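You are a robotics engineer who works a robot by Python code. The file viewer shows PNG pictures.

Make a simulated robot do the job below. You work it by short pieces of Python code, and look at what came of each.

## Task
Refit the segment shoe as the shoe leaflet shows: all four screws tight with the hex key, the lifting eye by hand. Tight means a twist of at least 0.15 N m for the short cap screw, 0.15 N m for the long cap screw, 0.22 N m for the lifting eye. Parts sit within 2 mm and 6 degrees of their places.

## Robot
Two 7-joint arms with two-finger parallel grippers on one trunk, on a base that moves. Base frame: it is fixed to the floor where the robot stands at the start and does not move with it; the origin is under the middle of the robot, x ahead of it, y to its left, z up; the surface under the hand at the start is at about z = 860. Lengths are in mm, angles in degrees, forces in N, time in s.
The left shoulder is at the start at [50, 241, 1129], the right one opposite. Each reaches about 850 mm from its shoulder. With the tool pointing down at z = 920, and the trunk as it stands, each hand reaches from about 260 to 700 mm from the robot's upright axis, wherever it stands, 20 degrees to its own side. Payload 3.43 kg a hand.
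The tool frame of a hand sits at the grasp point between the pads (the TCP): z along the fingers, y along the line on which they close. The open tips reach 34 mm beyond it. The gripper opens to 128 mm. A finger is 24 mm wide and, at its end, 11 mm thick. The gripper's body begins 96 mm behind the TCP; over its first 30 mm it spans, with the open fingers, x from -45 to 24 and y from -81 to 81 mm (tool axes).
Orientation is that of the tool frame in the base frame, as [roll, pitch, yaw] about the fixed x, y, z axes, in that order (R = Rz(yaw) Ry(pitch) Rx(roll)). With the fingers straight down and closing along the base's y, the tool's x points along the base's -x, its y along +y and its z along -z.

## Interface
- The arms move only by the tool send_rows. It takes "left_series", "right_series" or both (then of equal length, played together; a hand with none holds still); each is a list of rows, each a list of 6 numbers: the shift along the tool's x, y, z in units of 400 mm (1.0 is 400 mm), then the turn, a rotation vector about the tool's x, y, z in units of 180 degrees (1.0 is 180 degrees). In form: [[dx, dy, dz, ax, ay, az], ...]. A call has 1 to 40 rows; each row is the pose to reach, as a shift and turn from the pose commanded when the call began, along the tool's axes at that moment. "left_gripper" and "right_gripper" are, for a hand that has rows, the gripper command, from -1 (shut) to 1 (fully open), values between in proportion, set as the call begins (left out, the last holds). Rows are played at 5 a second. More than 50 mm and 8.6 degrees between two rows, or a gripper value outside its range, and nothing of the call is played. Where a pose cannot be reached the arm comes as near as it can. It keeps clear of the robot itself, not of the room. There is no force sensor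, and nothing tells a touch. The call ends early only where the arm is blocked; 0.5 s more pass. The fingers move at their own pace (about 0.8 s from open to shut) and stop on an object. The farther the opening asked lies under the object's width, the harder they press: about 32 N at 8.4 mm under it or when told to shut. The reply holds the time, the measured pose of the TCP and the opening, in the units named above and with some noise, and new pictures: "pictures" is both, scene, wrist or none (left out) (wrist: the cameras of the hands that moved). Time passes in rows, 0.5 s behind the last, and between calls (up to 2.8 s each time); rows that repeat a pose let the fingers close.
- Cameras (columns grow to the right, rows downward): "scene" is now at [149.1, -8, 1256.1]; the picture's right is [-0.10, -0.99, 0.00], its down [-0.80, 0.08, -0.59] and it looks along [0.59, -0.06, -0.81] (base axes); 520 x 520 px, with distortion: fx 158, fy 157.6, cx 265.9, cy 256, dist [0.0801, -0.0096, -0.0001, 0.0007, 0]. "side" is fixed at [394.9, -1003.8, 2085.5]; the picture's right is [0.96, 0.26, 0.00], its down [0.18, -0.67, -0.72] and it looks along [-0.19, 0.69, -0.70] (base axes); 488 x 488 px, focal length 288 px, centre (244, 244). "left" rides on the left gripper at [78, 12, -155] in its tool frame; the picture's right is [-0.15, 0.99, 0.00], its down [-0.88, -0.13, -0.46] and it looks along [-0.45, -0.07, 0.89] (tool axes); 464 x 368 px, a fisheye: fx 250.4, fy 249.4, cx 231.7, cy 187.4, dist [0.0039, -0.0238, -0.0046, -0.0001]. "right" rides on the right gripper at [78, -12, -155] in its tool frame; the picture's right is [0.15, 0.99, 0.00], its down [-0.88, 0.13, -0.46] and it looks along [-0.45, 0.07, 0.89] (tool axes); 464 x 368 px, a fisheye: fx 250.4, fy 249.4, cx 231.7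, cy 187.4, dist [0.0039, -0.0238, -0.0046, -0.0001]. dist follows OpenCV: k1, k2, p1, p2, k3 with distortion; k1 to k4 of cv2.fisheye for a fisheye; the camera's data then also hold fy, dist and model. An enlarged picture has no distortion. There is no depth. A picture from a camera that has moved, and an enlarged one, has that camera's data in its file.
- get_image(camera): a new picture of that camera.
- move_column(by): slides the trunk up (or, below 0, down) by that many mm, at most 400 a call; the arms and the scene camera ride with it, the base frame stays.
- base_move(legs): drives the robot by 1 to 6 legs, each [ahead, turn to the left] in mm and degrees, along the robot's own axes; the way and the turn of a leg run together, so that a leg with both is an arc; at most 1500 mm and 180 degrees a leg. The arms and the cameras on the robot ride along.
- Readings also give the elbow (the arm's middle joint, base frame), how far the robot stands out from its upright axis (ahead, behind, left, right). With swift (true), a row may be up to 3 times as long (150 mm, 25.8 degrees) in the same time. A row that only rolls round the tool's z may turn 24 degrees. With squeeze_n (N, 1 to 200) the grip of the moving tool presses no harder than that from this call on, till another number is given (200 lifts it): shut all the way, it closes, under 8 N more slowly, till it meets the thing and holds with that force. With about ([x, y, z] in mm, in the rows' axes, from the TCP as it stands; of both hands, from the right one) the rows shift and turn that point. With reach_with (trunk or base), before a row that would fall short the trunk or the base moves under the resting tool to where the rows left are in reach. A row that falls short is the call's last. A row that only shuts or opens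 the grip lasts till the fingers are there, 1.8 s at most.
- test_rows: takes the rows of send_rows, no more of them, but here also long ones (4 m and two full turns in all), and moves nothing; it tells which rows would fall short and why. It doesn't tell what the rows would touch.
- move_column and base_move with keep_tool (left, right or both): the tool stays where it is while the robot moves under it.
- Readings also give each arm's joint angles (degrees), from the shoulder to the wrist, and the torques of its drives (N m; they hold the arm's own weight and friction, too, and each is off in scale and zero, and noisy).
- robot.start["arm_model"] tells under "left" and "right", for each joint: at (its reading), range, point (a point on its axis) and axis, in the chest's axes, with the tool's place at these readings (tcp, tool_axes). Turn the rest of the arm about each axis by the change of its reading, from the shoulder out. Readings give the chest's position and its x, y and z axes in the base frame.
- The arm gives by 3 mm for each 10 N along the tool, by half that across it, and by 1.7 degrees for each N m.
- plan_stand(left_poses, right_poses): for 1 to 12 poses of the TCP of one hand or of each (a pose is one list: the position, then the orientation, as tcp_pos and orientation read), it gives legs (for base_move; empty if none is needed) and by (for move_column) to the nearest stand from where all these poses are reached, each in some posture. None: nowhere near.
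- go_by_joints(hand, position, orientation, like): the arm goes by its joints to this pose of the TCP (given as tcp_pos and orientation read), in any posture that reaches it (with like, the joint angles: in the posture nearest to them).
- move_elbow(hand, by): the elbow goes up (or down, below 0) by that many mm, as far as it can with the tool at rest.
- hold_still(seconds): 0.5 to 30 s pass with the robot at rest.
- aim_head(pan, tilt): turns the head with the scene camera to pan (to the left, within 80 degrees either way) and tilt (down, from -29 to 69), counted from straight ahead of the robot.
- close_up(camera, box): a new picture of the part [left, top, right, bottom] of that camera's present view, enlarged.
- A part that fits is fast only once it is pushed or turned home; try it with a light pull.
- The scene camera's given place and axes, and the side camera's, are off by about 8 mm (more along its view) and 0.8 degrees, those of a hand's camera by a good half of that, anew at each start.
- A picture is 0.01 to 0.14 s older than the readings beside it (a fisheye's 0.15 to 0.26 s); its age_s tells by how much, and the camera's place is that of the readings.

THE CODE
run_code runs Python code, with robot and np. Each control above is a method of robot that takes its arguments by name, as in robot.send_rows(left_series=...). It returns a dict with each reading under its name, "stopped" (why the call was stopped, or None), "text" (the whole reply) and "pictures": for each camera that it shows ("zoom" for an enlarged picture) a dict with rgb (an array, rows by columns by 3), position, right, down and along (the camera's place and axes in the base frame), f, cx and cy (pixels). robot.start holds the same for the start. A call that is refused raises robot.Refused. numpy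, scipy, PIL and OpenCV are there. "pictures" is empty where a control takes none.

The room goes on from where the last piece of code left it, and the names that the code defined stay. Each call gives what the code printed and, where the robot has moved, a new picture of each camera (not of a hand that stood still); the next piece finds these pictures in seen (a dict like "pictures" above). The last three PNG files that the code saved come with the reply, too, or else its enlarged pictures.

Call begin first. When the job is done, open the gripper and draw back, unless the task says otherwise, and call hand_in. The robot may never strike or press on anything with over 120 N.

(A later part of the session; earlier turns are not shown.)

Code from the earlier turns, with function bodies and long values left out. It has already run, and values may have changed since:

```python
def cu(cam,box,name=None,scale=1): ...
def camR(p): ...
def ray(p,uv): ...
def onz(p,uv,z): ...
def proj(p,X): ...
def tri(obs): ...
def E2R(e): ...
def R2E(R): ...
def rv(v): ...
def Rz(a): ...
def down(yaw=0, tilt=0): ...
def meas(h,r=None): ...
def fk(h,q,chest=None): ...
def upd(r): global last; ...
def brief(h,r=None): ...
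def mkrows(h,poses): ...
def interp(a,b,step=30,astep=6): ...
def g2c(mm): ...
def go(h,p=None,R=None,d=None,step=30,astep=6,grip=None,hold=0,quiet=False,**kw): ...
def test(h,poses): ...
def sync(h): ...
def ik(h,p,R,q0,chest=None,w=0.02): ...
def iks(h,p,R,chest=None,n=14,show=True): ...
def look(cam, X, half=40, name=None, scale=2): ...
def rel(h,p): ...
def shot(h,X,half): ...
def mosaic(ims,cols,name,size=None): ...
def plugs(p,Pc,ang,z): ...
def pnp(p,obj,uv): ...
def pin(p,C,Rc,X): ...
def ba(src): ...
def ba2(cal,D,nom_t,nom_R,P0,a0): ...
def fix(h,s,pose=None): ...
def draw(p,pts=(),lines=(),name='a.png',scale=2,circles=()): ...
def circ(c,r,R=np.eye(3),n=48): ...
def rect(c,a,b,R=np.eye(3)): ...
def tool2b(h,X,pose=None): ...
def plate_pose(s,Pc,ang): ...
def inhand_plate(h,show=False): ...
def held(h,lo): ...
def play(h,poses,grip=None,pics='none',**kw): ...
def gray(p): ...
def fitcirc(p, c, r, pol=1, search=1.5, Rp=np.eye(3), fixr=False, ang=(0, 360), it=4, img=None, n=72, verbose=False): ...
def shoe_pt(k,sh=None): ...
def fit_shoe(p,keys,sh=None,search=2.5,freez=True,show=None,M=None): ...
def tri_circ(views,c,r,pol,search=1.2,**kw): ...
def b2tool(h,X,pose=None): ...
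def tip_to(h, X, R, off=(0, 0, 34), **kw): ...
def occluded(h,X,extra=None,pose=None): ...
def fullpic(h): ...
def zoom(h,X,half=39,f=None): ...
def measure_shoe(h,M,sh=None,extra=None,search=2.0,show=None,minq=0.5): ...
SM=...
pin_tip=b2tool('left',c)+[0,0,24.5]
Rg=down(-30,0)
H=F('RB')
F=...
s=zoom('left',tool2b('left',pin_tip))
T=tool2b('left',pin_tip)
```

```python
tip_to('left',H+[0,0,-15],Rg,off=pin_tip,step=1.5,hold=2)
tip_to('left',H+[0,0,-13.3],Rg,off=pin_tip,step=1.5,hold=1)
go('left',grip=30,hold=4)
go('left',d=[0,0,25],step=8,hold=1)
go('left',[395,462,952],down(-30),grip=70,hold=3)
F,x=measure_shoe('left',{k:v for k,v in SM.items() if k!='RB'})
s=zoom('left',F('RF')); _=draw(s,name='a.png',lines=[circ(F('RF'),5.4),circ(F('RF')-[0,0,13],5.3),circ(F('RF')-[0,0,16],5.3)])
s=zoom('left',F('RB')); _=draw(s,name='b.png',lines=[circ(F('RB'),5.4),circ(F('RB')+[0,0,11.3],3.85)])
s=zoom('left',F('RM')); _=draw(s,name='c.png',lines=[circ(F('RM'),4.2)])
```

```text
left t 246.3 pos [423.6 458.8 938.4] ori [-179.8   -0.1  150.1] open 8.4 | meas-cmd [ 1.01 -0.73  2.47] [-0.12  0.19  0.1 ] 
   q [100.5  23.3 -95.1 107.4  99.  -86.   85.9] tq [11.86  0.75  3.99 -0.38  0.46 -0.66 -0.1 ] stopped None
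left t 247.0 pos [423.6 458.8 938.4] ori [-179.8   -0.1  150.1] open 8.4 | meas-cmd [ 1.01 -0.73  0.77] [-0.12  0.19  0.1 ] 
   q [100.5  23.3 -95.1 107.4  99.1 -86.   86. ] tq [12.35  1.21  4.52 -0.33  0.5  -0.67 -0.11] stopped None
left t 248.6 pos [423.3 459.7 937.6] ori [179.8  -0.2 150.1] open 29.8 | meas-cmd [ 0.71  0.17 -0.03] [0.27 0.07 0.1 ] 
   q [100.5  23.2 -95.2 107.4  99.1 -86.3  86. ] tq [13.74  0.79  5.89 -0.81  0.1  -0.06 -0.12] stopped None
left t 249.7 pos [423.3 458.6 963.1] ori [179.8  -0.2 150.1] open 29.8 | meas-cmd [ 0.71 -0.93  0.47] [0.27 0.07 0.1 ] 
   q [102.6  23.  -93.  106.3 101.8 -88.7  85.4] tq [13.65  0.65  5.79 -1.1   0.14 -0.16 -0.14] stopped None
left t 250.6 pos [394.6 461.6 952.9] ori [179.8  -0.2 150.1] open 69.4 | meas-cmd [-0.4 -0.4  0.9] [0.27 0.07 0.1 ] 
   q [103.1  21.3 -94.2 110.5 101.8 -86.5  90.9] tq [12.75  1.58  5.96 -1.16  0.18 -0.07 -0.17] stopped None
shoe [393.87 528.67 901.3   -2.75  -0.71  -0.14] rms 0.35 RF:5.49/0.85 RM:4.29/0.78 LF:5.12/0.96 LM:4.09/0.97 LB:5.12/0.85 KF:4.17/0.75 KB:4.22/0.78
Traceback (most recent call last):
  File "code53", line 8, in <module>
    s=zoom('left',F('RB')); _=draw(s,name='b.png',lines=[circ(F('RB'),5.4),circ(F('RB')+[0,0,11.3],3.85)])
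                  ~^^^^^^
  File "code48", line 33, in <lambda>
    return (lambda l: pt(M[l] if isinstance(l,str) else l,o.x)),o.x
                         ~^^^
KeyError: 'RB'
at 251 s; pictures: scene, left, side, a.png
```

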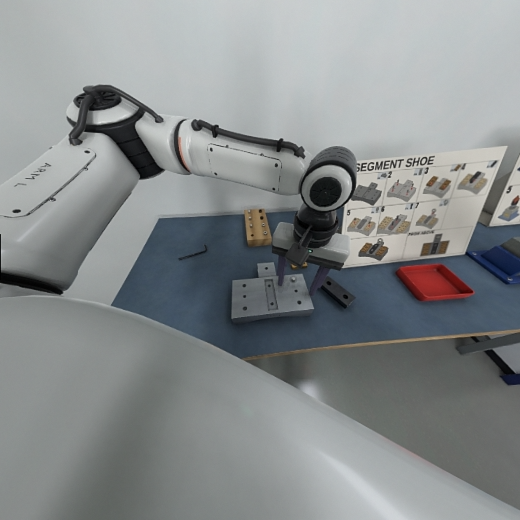

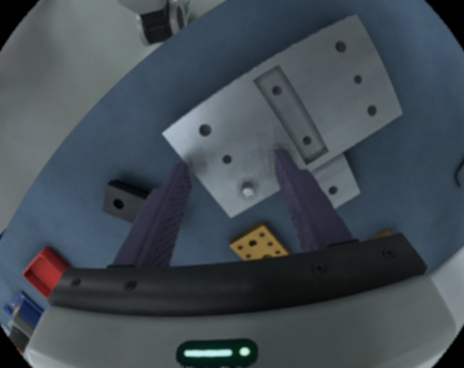

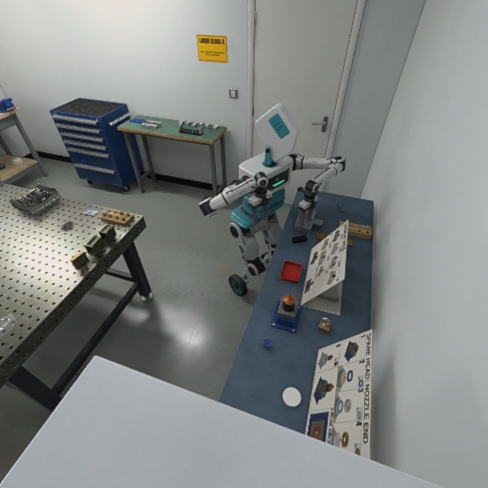

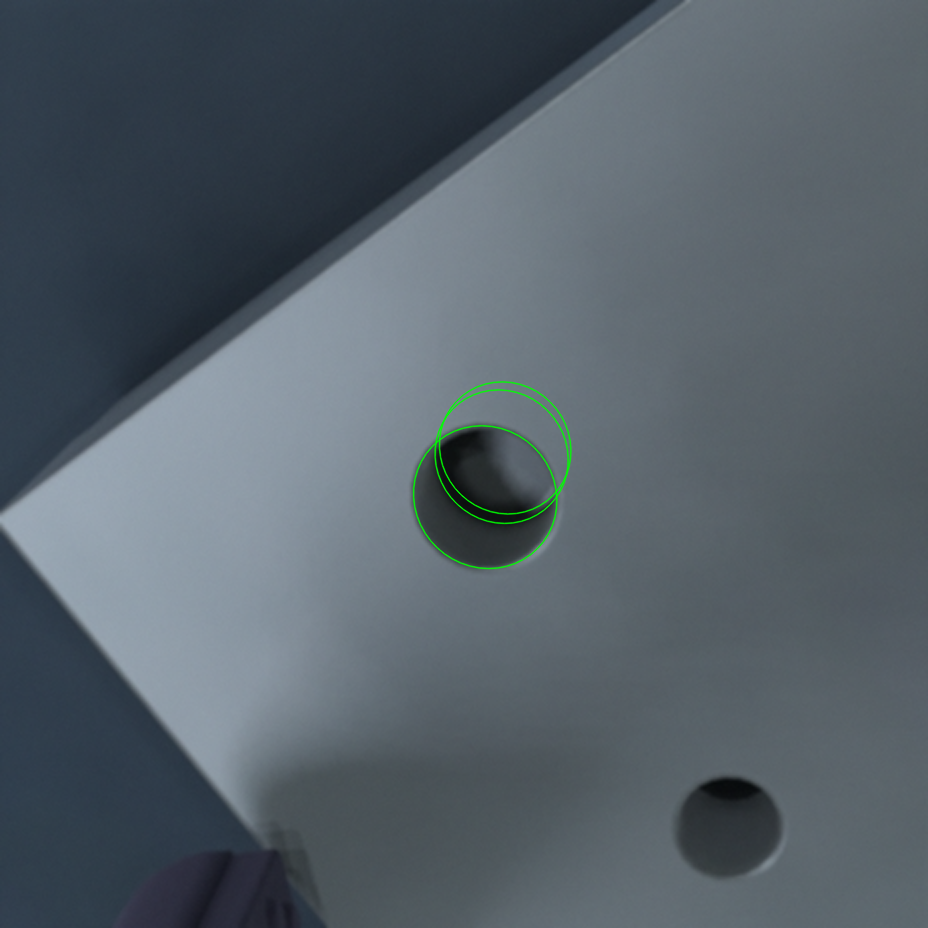

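```python
_ms=measure_shoe
def mshoe(h,keys,M=None,**kw):
    M=M or SM
    F,x=_ms(h,{k:M[k] for k in keys},**kw)
    return (lambda l: F(M[l][:3] if isinstance(l,str) else l)),x
def pick_round(X0,ztop,rtop,ztip,yaw=-5,tilt=0,xoff=0,opening=28,pol=-1,img=None):
    # X0 rough xy; fingertip centre goes to height ztip
    R=down(yaw,tilt); off=np.array([xoff,0.3,34.])
    tip_to('left',[X0[0],X0[1],ztop+25],R,off=off,grip=opening,quiet=True)
    tip_to('left',[X0[0],X0[1],ztop+6],R,off=off,step=8,hold=3,quiet=True)
    s=zoom('left',[X0[0],X0[1],ztop]); c,r,q=fitcirc(s,[X0[0],X0[1],ztop],rtop,pol,2.0,verbose=True)
    draw(s,lines=[circ(c,r)],name='a.png',scale=1)
    if q<0.4 or abs(r-rtop)>1.3: raise Exception('bad fit')
    tip_to('left',[c[0],c[1],ztip+3],R,off=off,step=3,hold=2,quiet=True)
    s=zoom('left',c); c,r,q=fitcirc(s,c,rtop,pol,0.9,verbose=True)
    draw(s,lines=[circ(c,r)],name='a.png',scale=1)
    if q<0.4 or abs(r-rtop)>1.3: raise Exception('bad fit')
    tip_to('left',[c[0],c[1],ztip],R,off=off,step=3,hold=2)
    go('left',grip=0,hold=4);held('left',6)
    return c,R
go('left',[480,500,975],down(-15),grip=28)
c,Rp=pick_round([689.3,545.2],904,3.85,895)
go('left',d=[0,0,35],step=5,hold=2);held('left',6)
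s=zoom('left',c+[0,0,25]); c2,r,q=fitcirc(s,c+[0,0,35],3.85,-1,0.9,verbose=True); print(b2tool('left',c2))
_=draw(s,name='b.png',lines=[circ(c2,r),circ(c2-[0,0,23],5)],scale=1.5)
```

```text
left t 252.1 pos [479.9 499.8 975.8] ori [-179.9   -0.1  165.1] open 28.3 | meas-cmd [-0.1 -0.2  0.8] [-0.07  0.12  0.1 ] 
   q [104.6  33.6 -93.8 106.7 103.1 -90.7  90.2] tq [13.51 -0.02  5.53 -1.1   0.   -0.05 -0.13] stopped None
circle [689.73 544.34 904.  ] r 4.96 inl 0.69
circle [688.53 544.66 904.  ] r 4.31 inl 0.62
left t 257.9 pos [688.7 544.2 929.2] ori [179.8  -0.2 175.1] open 28.3 | meas-cmd [ 0.2  -0.16  0.2 ] [0.22 0.18 0.1 ] 
   q [ 97.5  36.6 -97.9  70.1  96.9 -89.1  60.5] tq [16.57  0.64  5.65 -0.65  0.09 -0.1  -0.11] stopped None
left t 259.5 pos [688.7 544.2 929.2] ori [179.8  -0.2 175.1] open 8.5 | meas-cmd [ 0.2  -0.16  0.2 ] [0.22 0.18 0.1 ] 
   q [ 97.5  36.6 -97.9  70.1  96.9 -89.1  60.5] tq [16.54  0.27  5.64 -0.6   0.09 -0.08 -0.1 ] stopped None
left t 261.5 pos [688.1 544.7 965.3] ori [179.8  -0.2 175.1] open 8.5 | meas-cmd [-0.4   0.34  1.3 ] [0.22 0.18 0.1 ] 
   q [100.9  36.3 -97.5  69.3  98.6 -92.3  60.1] tq [16.05 -0.14  5.5  -0.74  0.08 -0.1  -0.09] stopped None
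circle [689.06 544.57 939.  ] r 3.77 inl 0.54
[-0.54  0.26 25.  ]
at 261 s; pictures: scene, left, side, a.png, b.png
```

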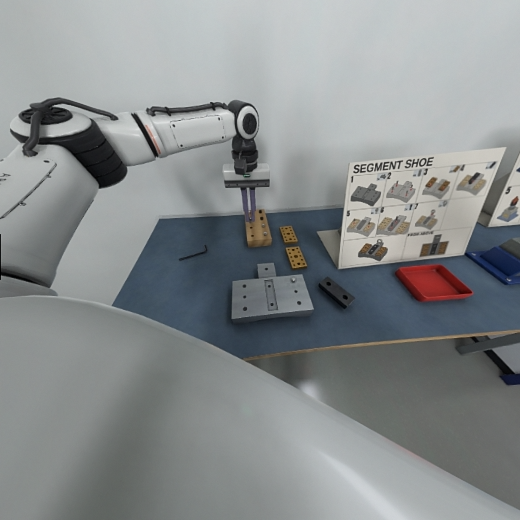

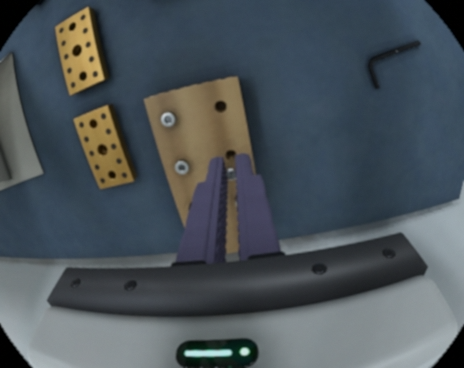

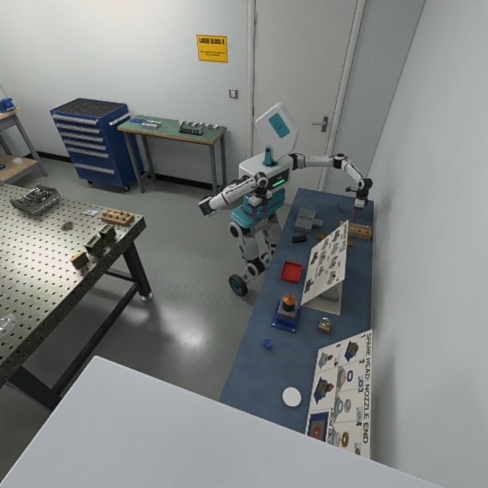

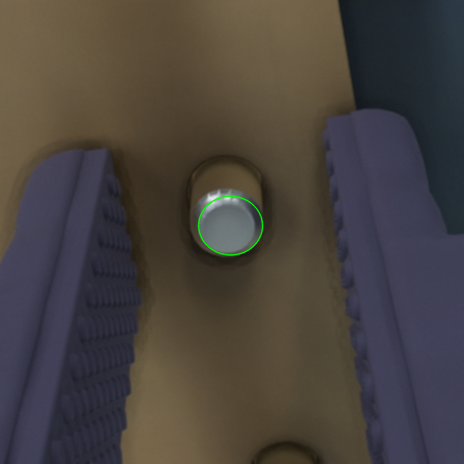

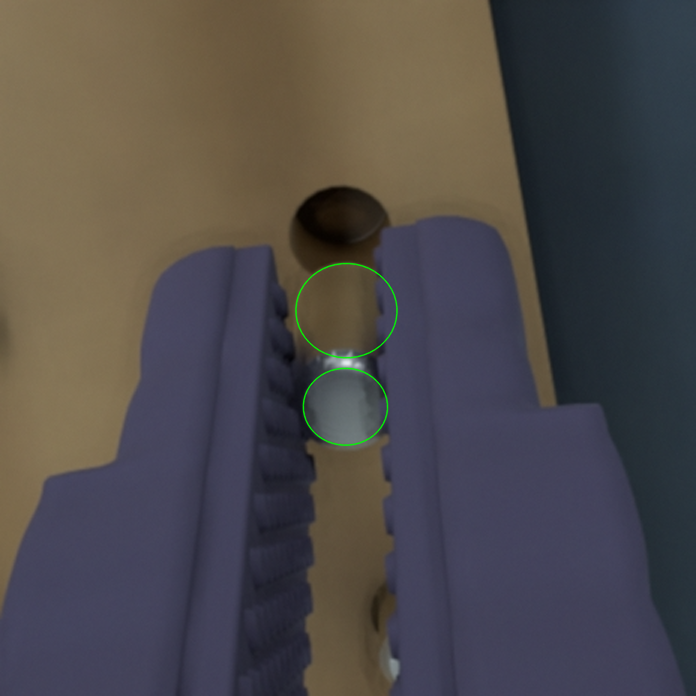

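```python
free=['RF','RM','LF','LM','LB','KF','KB','E']
def insert_pin(key,tip,R,via):
    tip_to('left',via,R,off=tip,step=20,quiet=True);held('left',6)
    tip_to('left',shoe_pt(key)+[0,0,24],R,off=tip,step=20,quiet=True);held('left',6)
    tip_to('left',shoe_pt(key)+[0,0,5],R,off=tip,step=5,hold=3,quiet=True);held('left',6)
    ks=[k for k in free if k!=key]
    F,x=mshoe('left',ks); H=F(key); print('err',H-tool2b('left',tip))
    tip_to('left',H+[0,0,2],R,off=tip,step=3,hold=2,quiet=True)
    F,x=mshoe('left',ks); H=F(key); T=tool2b('left',tip); print('err',H-T)
    draw(zoom('left',T),name='a.png',lines=[circ(H,5.3),circ(T+[0,0,1.15],5)],scale=1.5)
    for dz in (-3,-8,-12):
        tip_to('left',H+[0,0,dz],R,off=tip,step=1.5,hold=2)
        F,x=mshoe('left',ks); print('depth %.2f'%(F(key)[2]-tool2b('left',tip)[2]),'hole',F(key))
        if F(key)[2]<H[2]-1.6: raise Exception('blocked')
    tip_to('left',H+[0,0,-16],R,off=tip,step=1.5,hold=2)
    F,x=mshoe('left',ks); dep=F(key)[2]-tool2b('left',tip)[2]; print('depth %.2f'%dep,'hole',F(key))
    tip_to('left',H+[0,0,-dep],R,off=tip,step=1.5,hold=1,quiet=True)
    go('left',grip=28,hold=4,quiet=True)
    go('left',d=[0,0,25],step=8,hold=2,quiet=True)
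    free.remove(key)
    F,x=mshoe('left',free); H=F(key)
    draw(zoom('left',H),name='b.png',lines=[circ(H,5.3),circ(H+[0,0,11],3.85)],scale=1.5)
shoe=np.array([393.5,529.0,901.2,-2.72])
insert_pin('RF',b2tool('left',c2)+[0,0,24],down(-30),[560,510,930])
```

```text
shoe [392.61 529.47 901.03  -2.72  -0.41  -0.04] rms 0.21 LF:5.13/0.96 LM:4.10/0.83 LB:5.16/0.81 KF:4.23/0.75 KB:4.20/0.86 E:5.14/0.97
err [-0.89  0.47 -4.71]
shoe [392.67 529.73 900.48  -2.74  -0.38  -0.08] rms 0.18 LF:5.10/0.96 LM:4.09/0.92 LB:5.15/0.85 KF:4.21/0.76 KB:4.17/0.88 E:5.13/0.97
err [ 0.04  0.26 -2.61]
left t 269.5 pos [357.7 463.  948.6] ori [179.9  -0.1 150.1] open 8.5 | meas-cmd [ 0.84 -0.38  1.72] [0.14 0.04 0.1 ] 
   q [103.2  17.7 -94.6 114.4 101.2 -84.6  98.3] tq [12.52  0.22  5.87 -0.5   0.85  0.3  -0.07] stopped None
shoe [393.02 529.7  900.74  -2.72  -0.31   0.07] rms 0.19 LF:5.12/0.99 LM:4.09/0.89 LB:5.13/0.81 KF:4.22/0.83 KB:4.18/0.86
depth 3.27 hole [357.84 463.29 901.15]
left t 270.8 pos [357.  462.8 941.9] ori [179.7   0.1 150.1] open 8.5 | meas-cmd [ 0.14 -0.58  0.02] [ 0.21 -0.24  0.1 ] 
   q [102.7  17.5 -95.  114.3 100.6 -84.3  98.4] tq [11.73  0.3   5.99 -0.32  0.68  0.87 -0.09] stopped None
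shoe [393.13 529.82 900.45  -2.67  -0.39   0.21] rms 0.23 LF:5.10/0.96 LM:4.08/0.89 LB:5.10/0.78 KF:4.23/0.81 KB:4.18/0.81
depth 8.15 hole [358.   463.38 901.02]
left t 271.9 pos [357.6 462.7 938.9] ori [179.9   0.  150.2] open 8.5 | meas-cmd [ 0.74 -0.68  1.02] [ 0.09 -0.05  0.2 ] 
   q [102.3  17.6 -95.3 114.6 100.1 -83.9  98.5] tq [11.5   0.51  5.64 -0.08  1.08  0.56 -0.08] stopped None
shoe [393.07 529.79 900.    -2.68  -0.31   0.09] rms 0.15 LF:5.09/0.97 LM:4.08/0.89 LB:5.10/0.85 KF:4.22/0.74 KB:4.17/0.79
depth 11.53 hole [357.92 463.36 900.41]
left t 273.0 pos [357.6 462.7 938.7] ori [179.9   0.1 150.2] open 8.5 | meas-cmd [ 0.74 -0.68  4.82] [ 0.04 -0.14  0.2 ] 
   q [102.2  17.6 -95.3 114.6  99.9 -83.9  98.5] tq [ 9.55 -0.3   3.55  0.03  0.82  0.86 -0.1 ] stopped None
shoe [393.15 529.82 896.24  -2.7   -0.27   0.25] rms 0.18 LF:5.00/0.96 LM:4.00/0.85 LB:5.00/0.75 KF:4.13/0.81 KB:4.09/0.76
depth 11.83 hole [357.99 463.41 896.71]
shoe [394.23 530.15 900.53  -2.71  -0.42   0.01] rms 0.17 LF:5.11/0.99 LM:4.09/0.89 LB:5.13/0.81 KF:4.20/0.76 KB:4.18/0.85 E:5.12/0.94
at 277 s; pictures: scene, left, side, a.png, b.png
```

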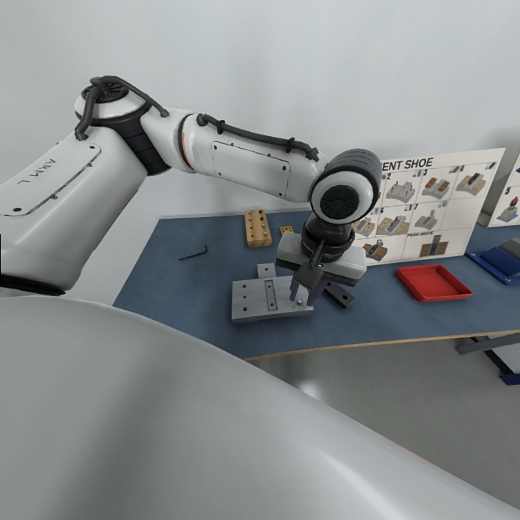

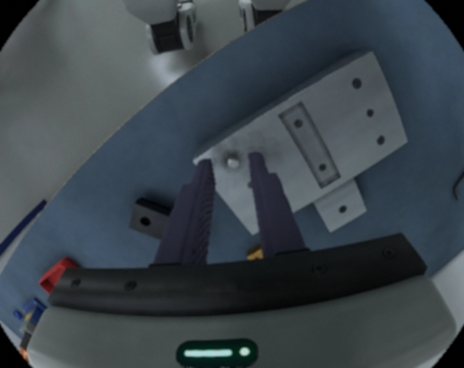

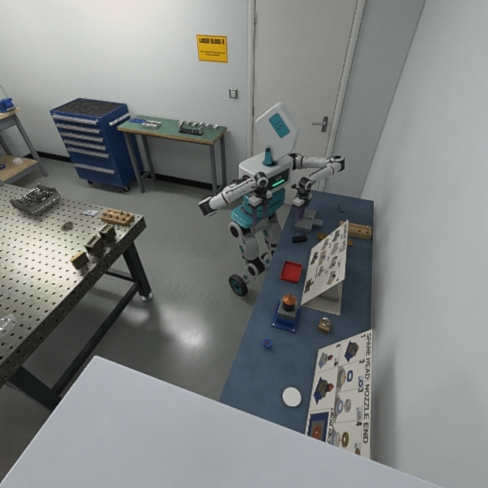

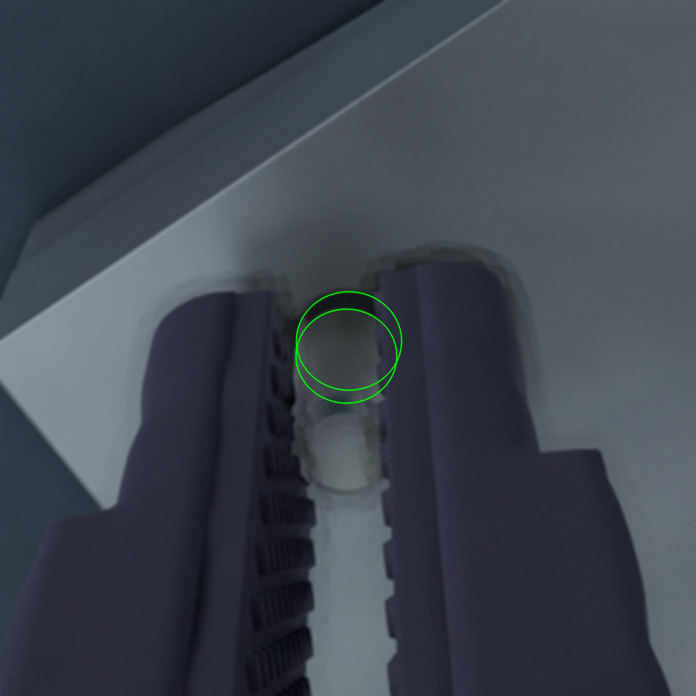

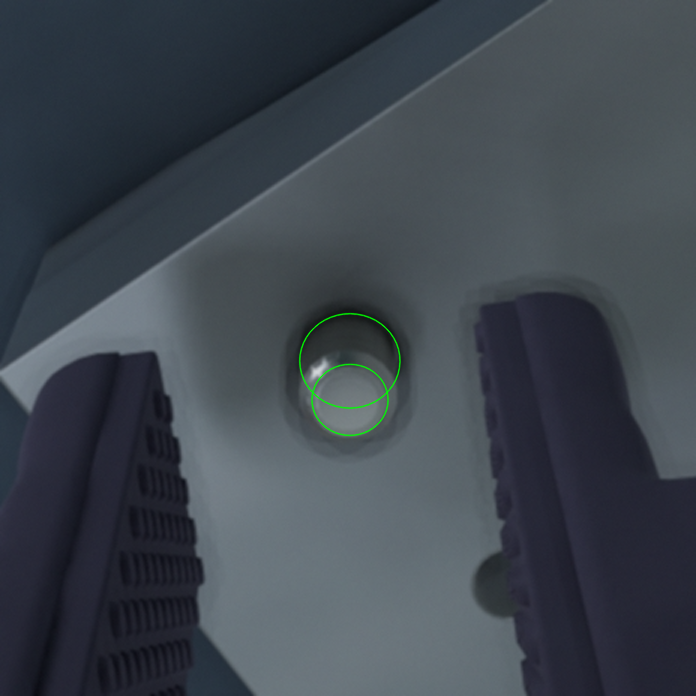

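```python
def P_(X,R,off=(0,0,34)): return (np.array(X,float)-R@np.array(off,float),R)
test('left',[P_([480,500,940],down(-15)),P_([737,543.5,930],down(-5)),P_([737,543.5,895],down(-5)),P_([560,570,945],down(-20)),P_(shoe_pt('LB')+[0,0,3],down(-30)),P_(shoe_pt('LF')+[0,0,40],down(-30)),P_(shoe_pt('LF')+[0,0,3],down(-30))])
test('left',[P_([480,500,940],down(-15)),P_([785,542.5,935],down(-3,-10)),P_([785,542.5,897],down(-3,-10)),P_([560,570,945],down(-20,-10)),P_(shoe_pt('LB')+[0,0,3],down(-30,-10)),P_(shoe_pt('LB')+[0,0,43],down(-30,-10))])
go('left',[480,500,978],down(-15),grip=28,quiet=True)
c,Rp=pick_round([736.5,543.3],904,3.85,895)
go('left',d=[0,0,35],step=5,hold=2);held('left',6)
s=zoom('left',c+[0,0,25]); c2,r,q=fitcirc(s,c+[0,0,35],3.85,-1,0.9,verbose=True); print(b2tool('left',c2))
_=draw(s,name='b.png',lines=[circ(c2,r),circ(c2-[0,0,23],5)],scale=1.5)
```

```text
every row is in reach
every row is in reach
circle [736.74 542.39 904.  ] r 4.95 inl 0.75
circle [738.05 541.85 904.  ] r 3.86 inl 0.74
left t 284.1 pos [738.4 542.9 929.5] ori [-180.    -0.2  175. ] open 28.5 | meas-cmd [0.38 1.35 0.5 ] [0.02 0.2  0.  ] 
   q [ 96.2  30.4 -98.   52.5  97.3 -89.5  49.1] tq [17.66  0.75  4.6  -0.6   0.08 -0.11 -0.11] stopped None
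left t 285.7 pos [738.4 542.9 929.4] ori [-180.    -0.2  175. ] open 8.7 | meas-cmd [0.38 1.35 0.4 ] [0.02 0.2  0.  ] 
   q [ 96.2  30.4 -98.   52.5  97.3 -89.5  49.1] tq [17.67  0.19  4.72 -0.58  0.1  -0.08 -0.09] stopped None
left t 287.6 pos [737.1 542.6 964.4] ori [-180.    -0.2  175. ] open 8.7 | meas-cmd [-0.92  1.05  0.4 ] [0.02 0.2  0.  ] 
   q [ 99.   29.6 -96.6  50.8  97.4 -93.4  48.3] tq [17.73 -0.15  4.59 -0.65  0.07 -0.05 -0.08] stopped None
circle [738.32 541.61 939.  ] r 3.72 inl 0.49
[-0.29  0.09 25.  ]
at 288 s; pictures: scene, left, side, a.png, b.png
```

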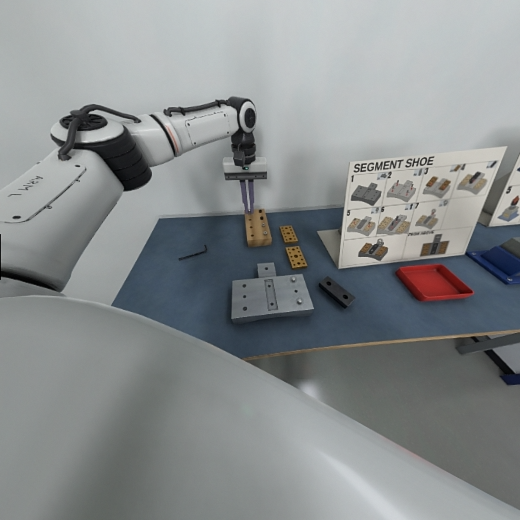

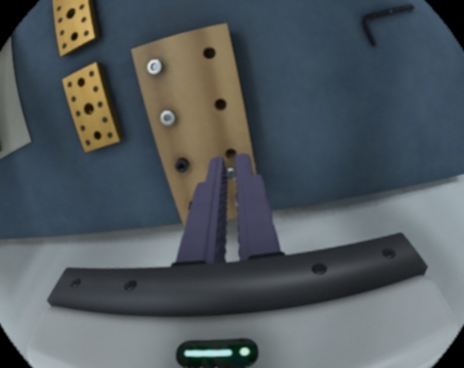

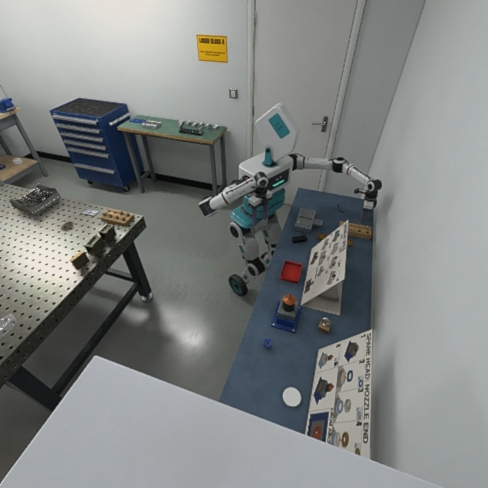

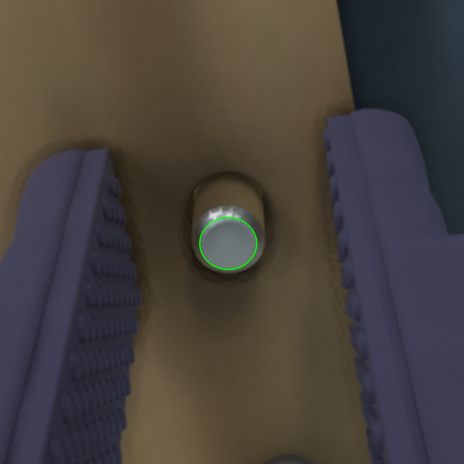

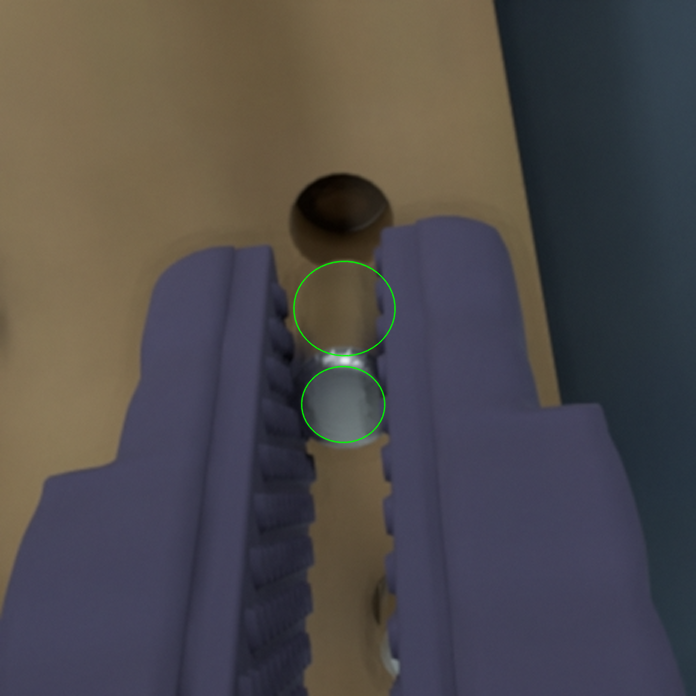

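```python
tp=b2tool('left',c2); tp[1]=0.25
insert_pin('LF',tp+[0,0,24],down(5),[560,570,930])
```

```text
shoe [396.21 529.21 902.15  -2.57  -0.06  -0.01] rms 0.04 RM:4.23/0.92 KF:4.33/0.85
err [ 2.53  0.13 -4.13]
shoe [395.75 529.95 902.3   -2.58  -0.06   0.04] rms 0.05 RM:4.24/0.90 KF:4.32/0.81 KB:4.25/0.86
err [-0.46  0.74 -1.82]
left t 296.1 pos [367.7 598.5 949.7] ori [-180.    0. -175.] open 8.7 | meas-cmd [ 1.13 -0.54  1.45] [-0. -0.  0.] 
   q [107.1  42.6 -95.6 139.9 102.7 -84.4 133.5] tq [10.03  0.17  4.36 -1.04  0.16 -0.08 -0.08] stopped None
shoe [395.51 529.74 901.91  -2.52   0.01   0.03] rms 0.06 RM:4.22/0.93 KF:4.31/0.83 KB:4.23/0.83
depth 2.68 hole [366.53 599.08 901.93]
left t 297.4 pos [366.1 599.  943.8] ori [ 179.9    0.2 -174.8] open 8.7 | meas-cmd [-0.47 -0.04  0.55] [ 0.12 -0.19  0.2 ] 
   q [107.9  42.3 -97.  140.2 102.2 -83.4 133.8] tq [ 9.34 -0.29  4.33 -0.49  0.93  0.37 -0.09] stopped None
shoe [395.68 529.68 901.46  -2.6   -0.09   0.14] rms 0.14 RM:4.22/0.89 KF:4.32/0.82 KB:4.23/0.83
depth 7.17 hole [366.8  599.06 901.42]
left t 298.5 pos [366.5 598.9 940.9] ori [ 179.9    0.2 -174.8] open 8.7 | meas-cmd [-0.07 -0.14  1.65] [ 0.12 -0.19  0.2 ] 
   q [107.4  42.3 -97.5 140.3 101.4 -83.1 133.9] tq [ 9.29 -0.51  4.08 -0.34  0.82  0.33 -0.07] stopped None
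shoe [395.67 529.6  900.88  -2.6   -0.08   0.09] rms 0.09 RM:4.20/0.88 KF:4.30/0.79 KB:4.22/0.88
depth 10.58 hole [366.79 598.98 900.83]
left t 299.6 pos [367.5 598.3 938.9] ori [ 179.9    0.2 -174.8] open 8.7 | meas-cmd [ 0.93 -0.74  3.65] [ 0.12 -0.19  0.2 ] 
   q [107.   42.2 -97.8 140.3 100.8 -83.  134.1] tq [ 8.52 -0.36  3.11 -0.37  0.67  0.45 -0.11] stopped None
shoe [395.64 530.07 899.41  -2.56  -0.09   0.12] rms 0.12 RM:4.18/0.82 KF:4.27/0.82 KB:4.18/0.85
depth 13.11 hole [366.71 599.44 899.36]
shoe [395.19 530.06 901.66  -2.58  -0.13   0.12] rms 0.12 RM:4.24/0.86 LM:4.20/0.86 LB:5.22/0.81 KF:4.31/0.82
at 303 s; pictures: scene, left, side, a.png, b.png
```

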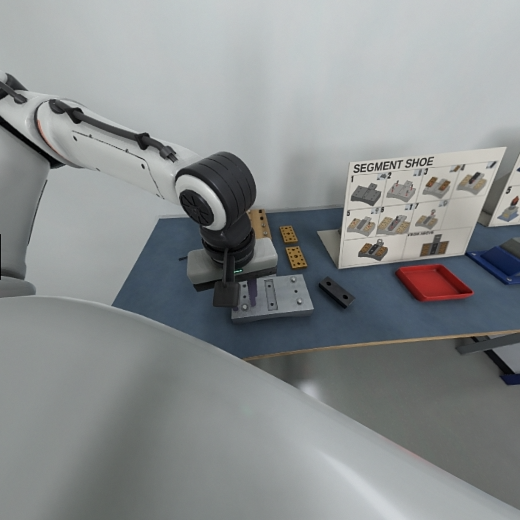

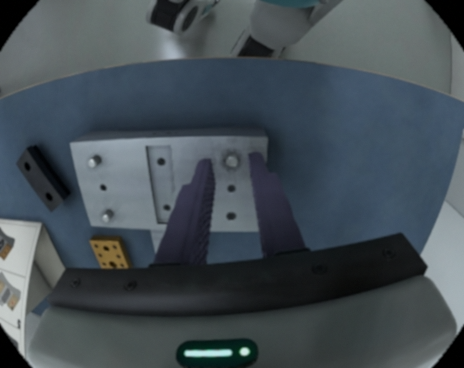

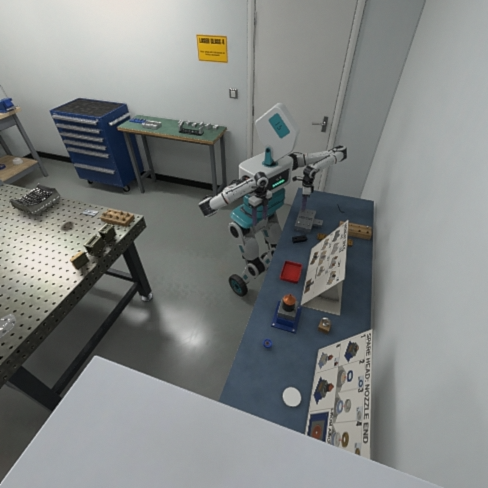

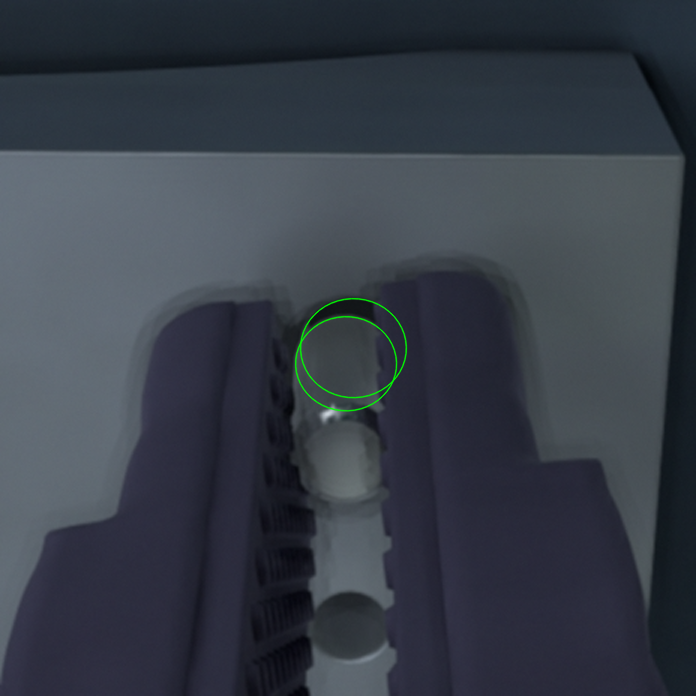

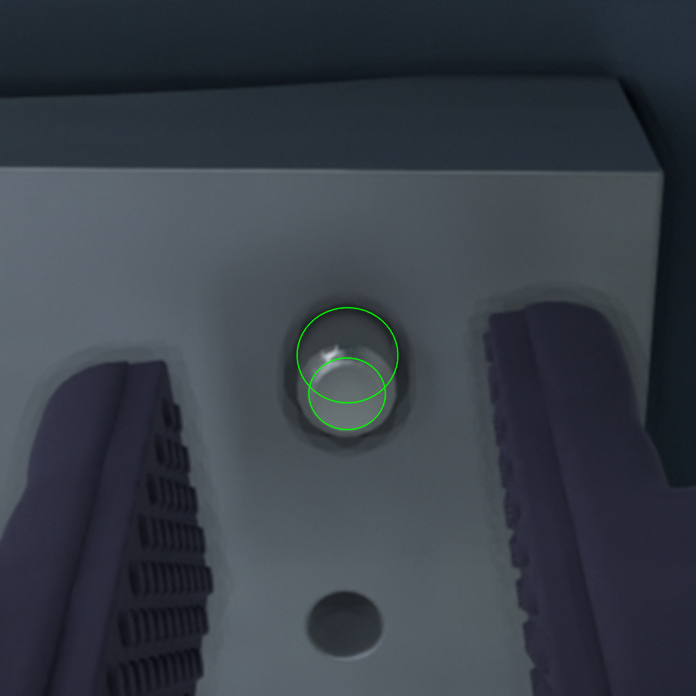

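```python
go('left',[520,570,978],down(-3,-10),grip=28,quiet=True)
tip_to('left',[740,543,935],down(-3,-10),hold=2)
f=fullpic('left'); 
W=np.array([[835,y,z] for y,z in [(400,859),(700,859)]]); draw(f,name='c.png',lines=[[[828.5,y,859] for y in range(400,720,20)]])
c,Rp=pick_round([785.5,541],904,3.85,896.3,yaw=-3,tilt=-10,xoff=4)
go('left',d=[0,0,35],step=5,hold=2);held('left',6)
s=zoom('left',c+[0,0,25]); c2,r,q=fitcirc(s,c+[0,0,35],3.85,-1,0.9,verbose=True); print(b2tool('left',c2))
_=draw(s,name='b.png',lines=[circ(c2,r),circ(c2-[0,0,23],5)],scale=1.5)
```

```text
left t 307.1 pos [733.5 544.2 968.7] ori [180.    9.8 177.2] open 28.3 | meas-cmd [-0.6   0.89  0.22] [0.01 0.2  0.2 ] 
   q [ 102.9   35.8 -100.9   68.    92.2  -86.3   61.1] tq [17.07  0.3   5.19 -0.76 -0.23  0.11 -0.06] stopped None
circle [784.99 540.86 904.  ] r 4.95 inl 0.75
circle [786.93 540.45 904.  ] r 3.89 inl 0.64
left t 311.3 pos [784.3 539.3 930.1] ori [179.9   9.8 177.3] open 28.3 | meas-cmd [-0.65 -0.95 -0.38] [0.11 0.19 0.32] 
   q [ 96.6  29.  -99.4  49.4  90.7 -82.7  50.1] tq [17.76  0.32  4.38 -0.78 -0.12  0.09 -0.17] stopped None
left t 312.9 pos [784.4 539.4 930. ] ori [179.8   9.8 177.3] open 8.7 | meas-cmd [-0.55 -0.85 -0.48] [0.21 0.19 0.33] 
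   q [ 96.6  29.  -99.4  49.4  90.7 -82.7  50.1] tq [18.07 -0.04  4.58 -0.62  0.    0.18 -0.08] stopped None
left t 314.8 pos [785.5 541.4 964.8] ori [179.9   9.8 177.3] open 8.7 | meas-cmd [ 0.55  1.15 -0.68] [0.11 0.19 0.32] 
   q [ 98.5  28.7 -97.7  48.4  90.4 -85.9  49.1] tq [18.19 -0.1   4.31 -0.68 -0.11  0.08 -0.1 ] stopped None
circle [786.6  540.33 939.  ] r 3.81 inl 0.53
[ 2.98  0.17 26.36]
at 315 s; pictures: scene, left, side, c.png, a.png, b.png
```

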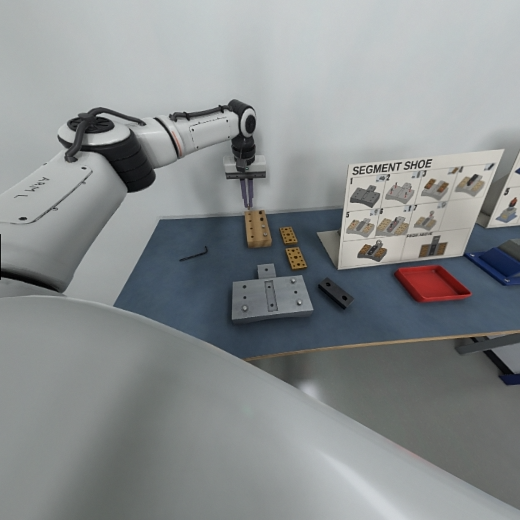

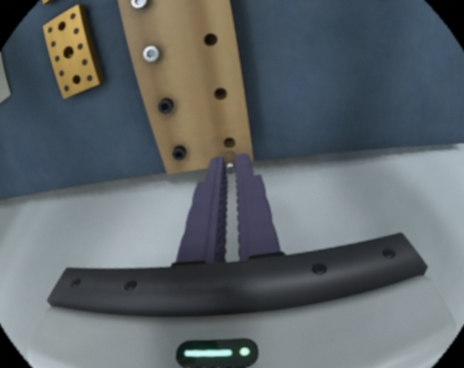

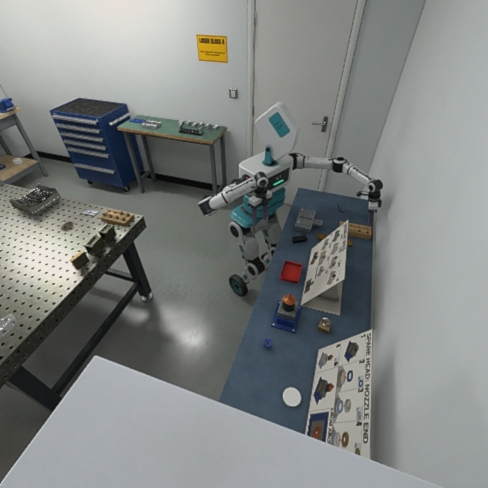

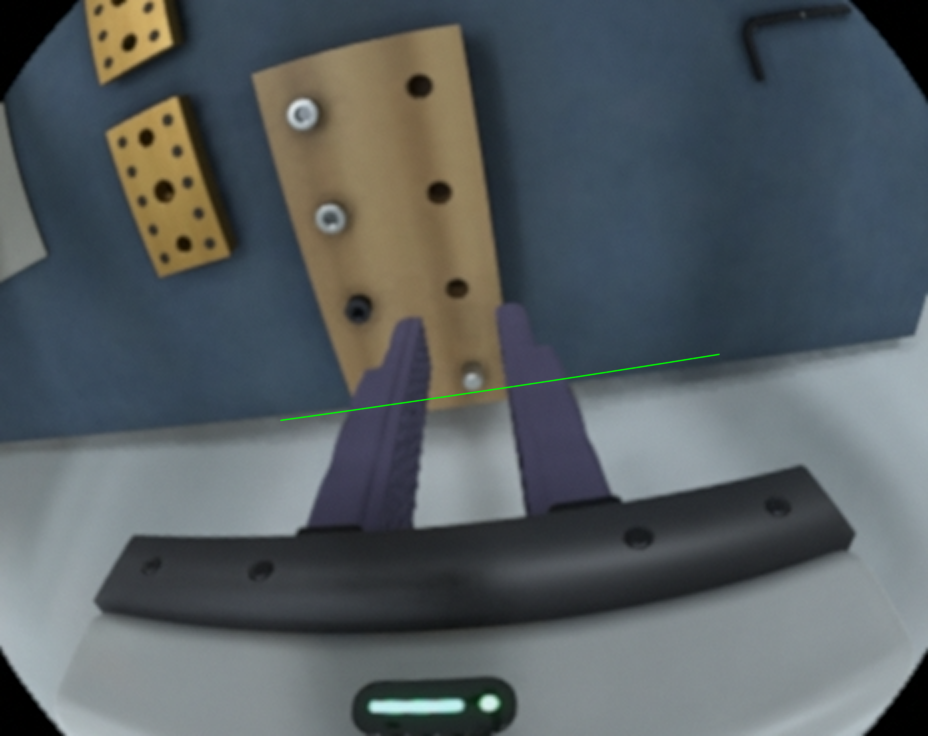

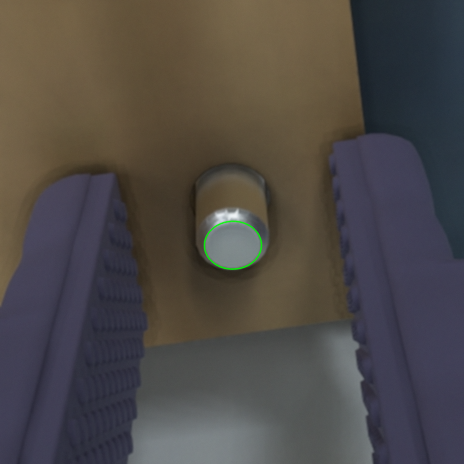

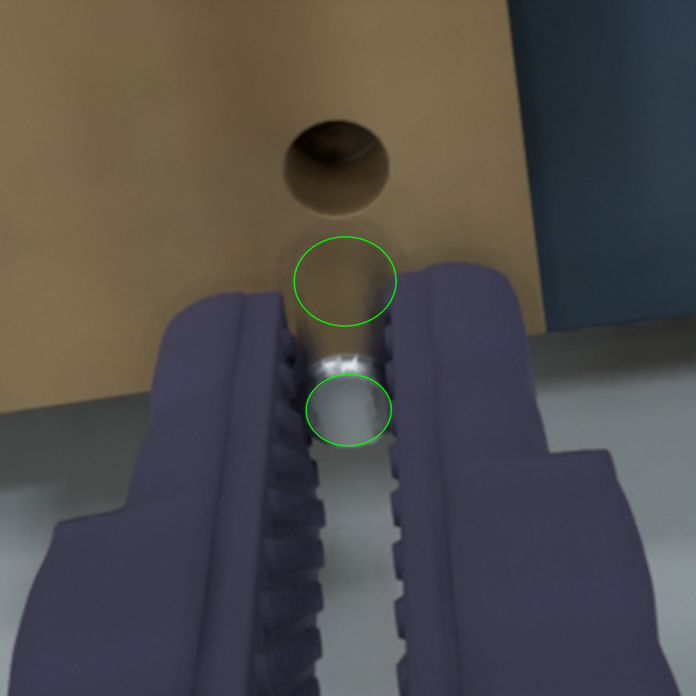

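```python
tp=b2tool('left',c2-[0,0,24]); print(tp)
shoe=np.array([394.8,529.7,901.5,-2.65])
insert_pin('LB',tp,down(-5,-10),[560,570,930])
```

```text
[ 7.15  0.17 50.  ]
shoe [395.79 528.01 901.66  -2.85  -0.26  -0.03] rms 0.15 RM:4.25/0.88 LM:4.20/0.76 KF:4.37/0.94 KB:4.29/0.85
err [ 1.21 -1.81 -5.12]
shoe [395.58 528.06 902.33  -2.84  -0.27  -0.05] rms 0.14 RM:4.28/0.86 LM:4.20/0.79 KF:4.39/0.89 KB:4.30/0.82
err [-0.21  0.05 -1.33]
left t 323.0 pos [429.6 594.5 951.3] ori [179.8  10.2 175.3] open 8.7 | meas-cmd [0.34 0.14 1.78] [ 0.18 -0.22  0.34] 
   q [105.3  45.1 -95.8 137.4  92.2 -90.7 119.4] tq [ 9.87 -0.55  4.01 -0.3   0.68  0.25 -0.11] stopped None
shoe [395.07 528.32 901.3   -2.86  -0.19   0.1 ] rms 0.15 RM:4.24/0.90 LM:4.17/0.79 KF:4.37/0.88 KB:4.27/0.83
depth 1.97 hole [430.42 594.64 901.02]
left t 324.3 pos [429.7 595.1 945.8] ori [179.8  10.2 175.3] open 8.7 | meas-cmd [0.44 0.74 1.28] [ 0.18 -0.22  0.34] 
   q [104.6  45.1 -96.4 137.6  91.1 -90.3 119.6] tq [ 9.43  0.07  4.29 -0.22  0.84  0.23 -0.1 ] stopped None
shoe [395.16 527.82 901.67  -2.8   -0.38   0.02] rms 0.25 RM:4.26/0.90 LM:4.20/0.78 KF:4.39/0.83 KB:4.29/0.83
depth 7.18 hole [430.44 594.17 901.22]
left t 325.4 pos [430.1 594.8 942.3] ori [179.7  10.2 175.2] open 8.7 | meas-cmd [0.84 0.44 1.78] [ 0.28 -0.22  0.25] 
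   q [104.1  44.9 -96.8 137.6  90.3 -90.2 119.8] tq [ 9.58 -0.34  4.4  -0.18  0.71  0.52 -0.09] stopped None
shoe [395.15 528.24 901.97  -2.81  -0.42   0.06] rms 0.21 RM:4.27/0.86 LM:4.20/0.79 KF:4.40/0.93 KB:4.30/0.81
depth 11.41 hole [430.44 594.59 901.45]
left t 326.5 pos [430.3 593.5 939.4] ori [179.7  10.3 175.3] open 8.7 | meas-cmd [ 1.04 -0.86  2.88] [ 0.27 -0.32  0.35] 
   q [103.7  45.1 -97.  137.8  89.7 -90.  119.8] tq [ 8.77 -0.34  3.21  0.17  0.97  0.4  -0.08] stopped None
shoe [395.22 527.96 899.61  -2.76  -0.37   0.03] rms 0.31 RM:4.20/0.82 LM:4.20/0.93 KF:4.35/0.89 KB:4.24/0.85
depth 13.12 hole [430.46 594.34 899.17]
shoe [395.96 527.51 902.18  -2.78  -0.19   0.02] rms 0.18 RM:4.27/0.82 LM:4.18/0.74 KF:4.39/0.90 KB:4.30/0.82
at 330 s; pictures: scene, left, side, a.png, b.png
```

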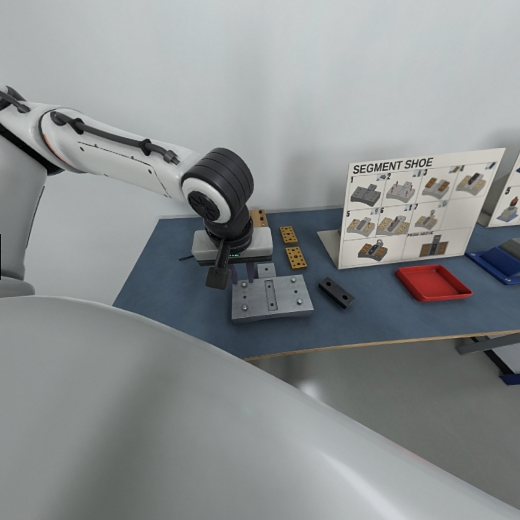

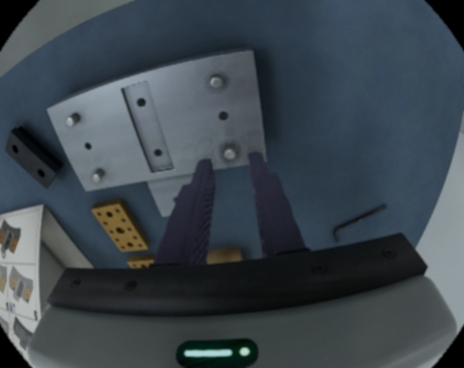

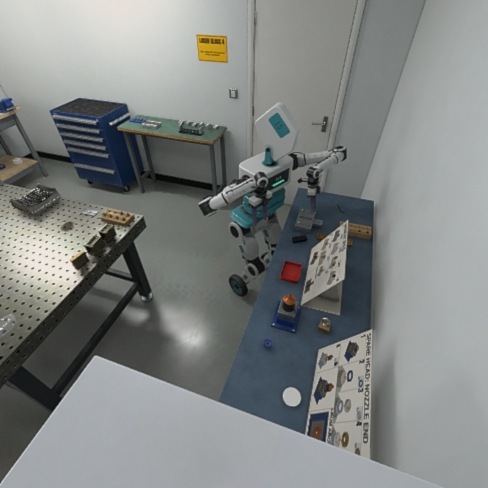

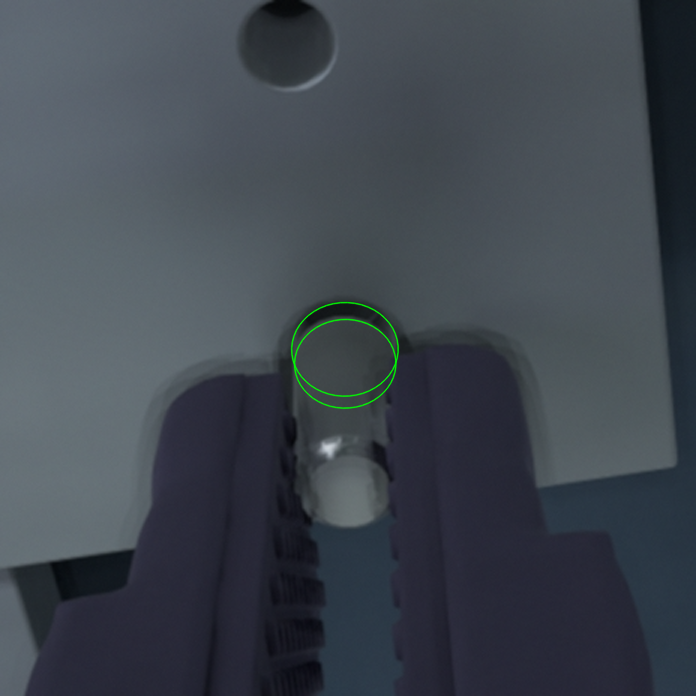

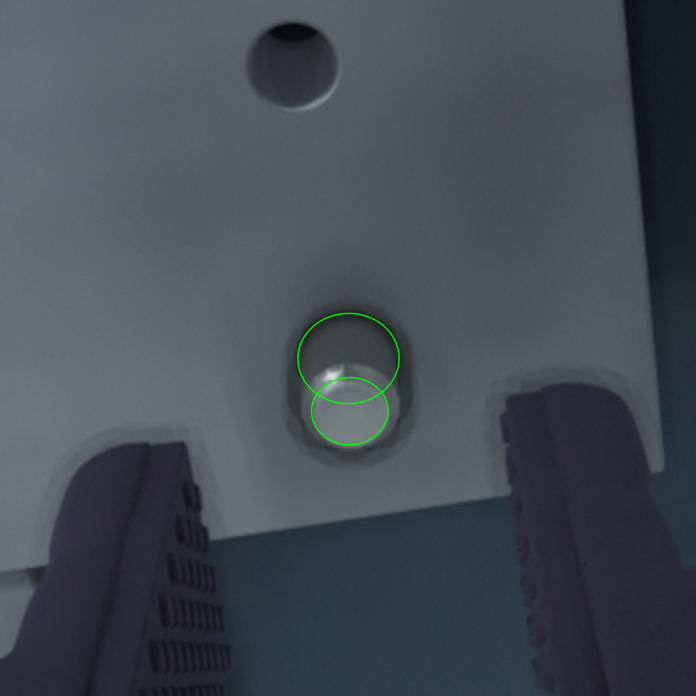

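```python
go('left',[440,560,985],down(-20,0),grip=128,quiet=True)
go('left',[400,500,965],down(-60,-25),hold=3)
F,x=mshoe('left',free)
ims=[]
for k in ('RF','RB','LF','LB'):
    H=F(k); s=zoom('left',H+[0,0,5]); im=draw(s,lines=[circ(H,5.3),circ(H+[0,0,11],3.85)],name=None,scale=2); u=(proj(s,H+[0,0,5])*2).astype(int); u=np.clip(u,150,777)
    ims.append(im[u[1]-150:u[1]+150,u[0]-150:u[0]+150].copy())
mosaic(ims,2,'a.png',450)
```

```text
left t 333.8 pos [399.  500.4 966.2] ori [180.   25.  120.1] open 127.5 | meas-cmd [-1.   0.4  1.2] [0.  0.  0.1] 
   q [102.6  37.5 -92.6 139.7  76.1 -79.6  77.3] tq [10.45  0.77  4.83 -1.09 -0.38  0.08 -0.08] stopped None
shoe [395.14 527.2  900.99  -2.87  -0.46   0.65] rms 0.23 RM:4.25/0.86 LM:4.08/0.75 KF:4.43/1.00 KB:4.28/0.86 E:5.12/0.85
at 334 s; pictures: scene, left, side, a.png
```

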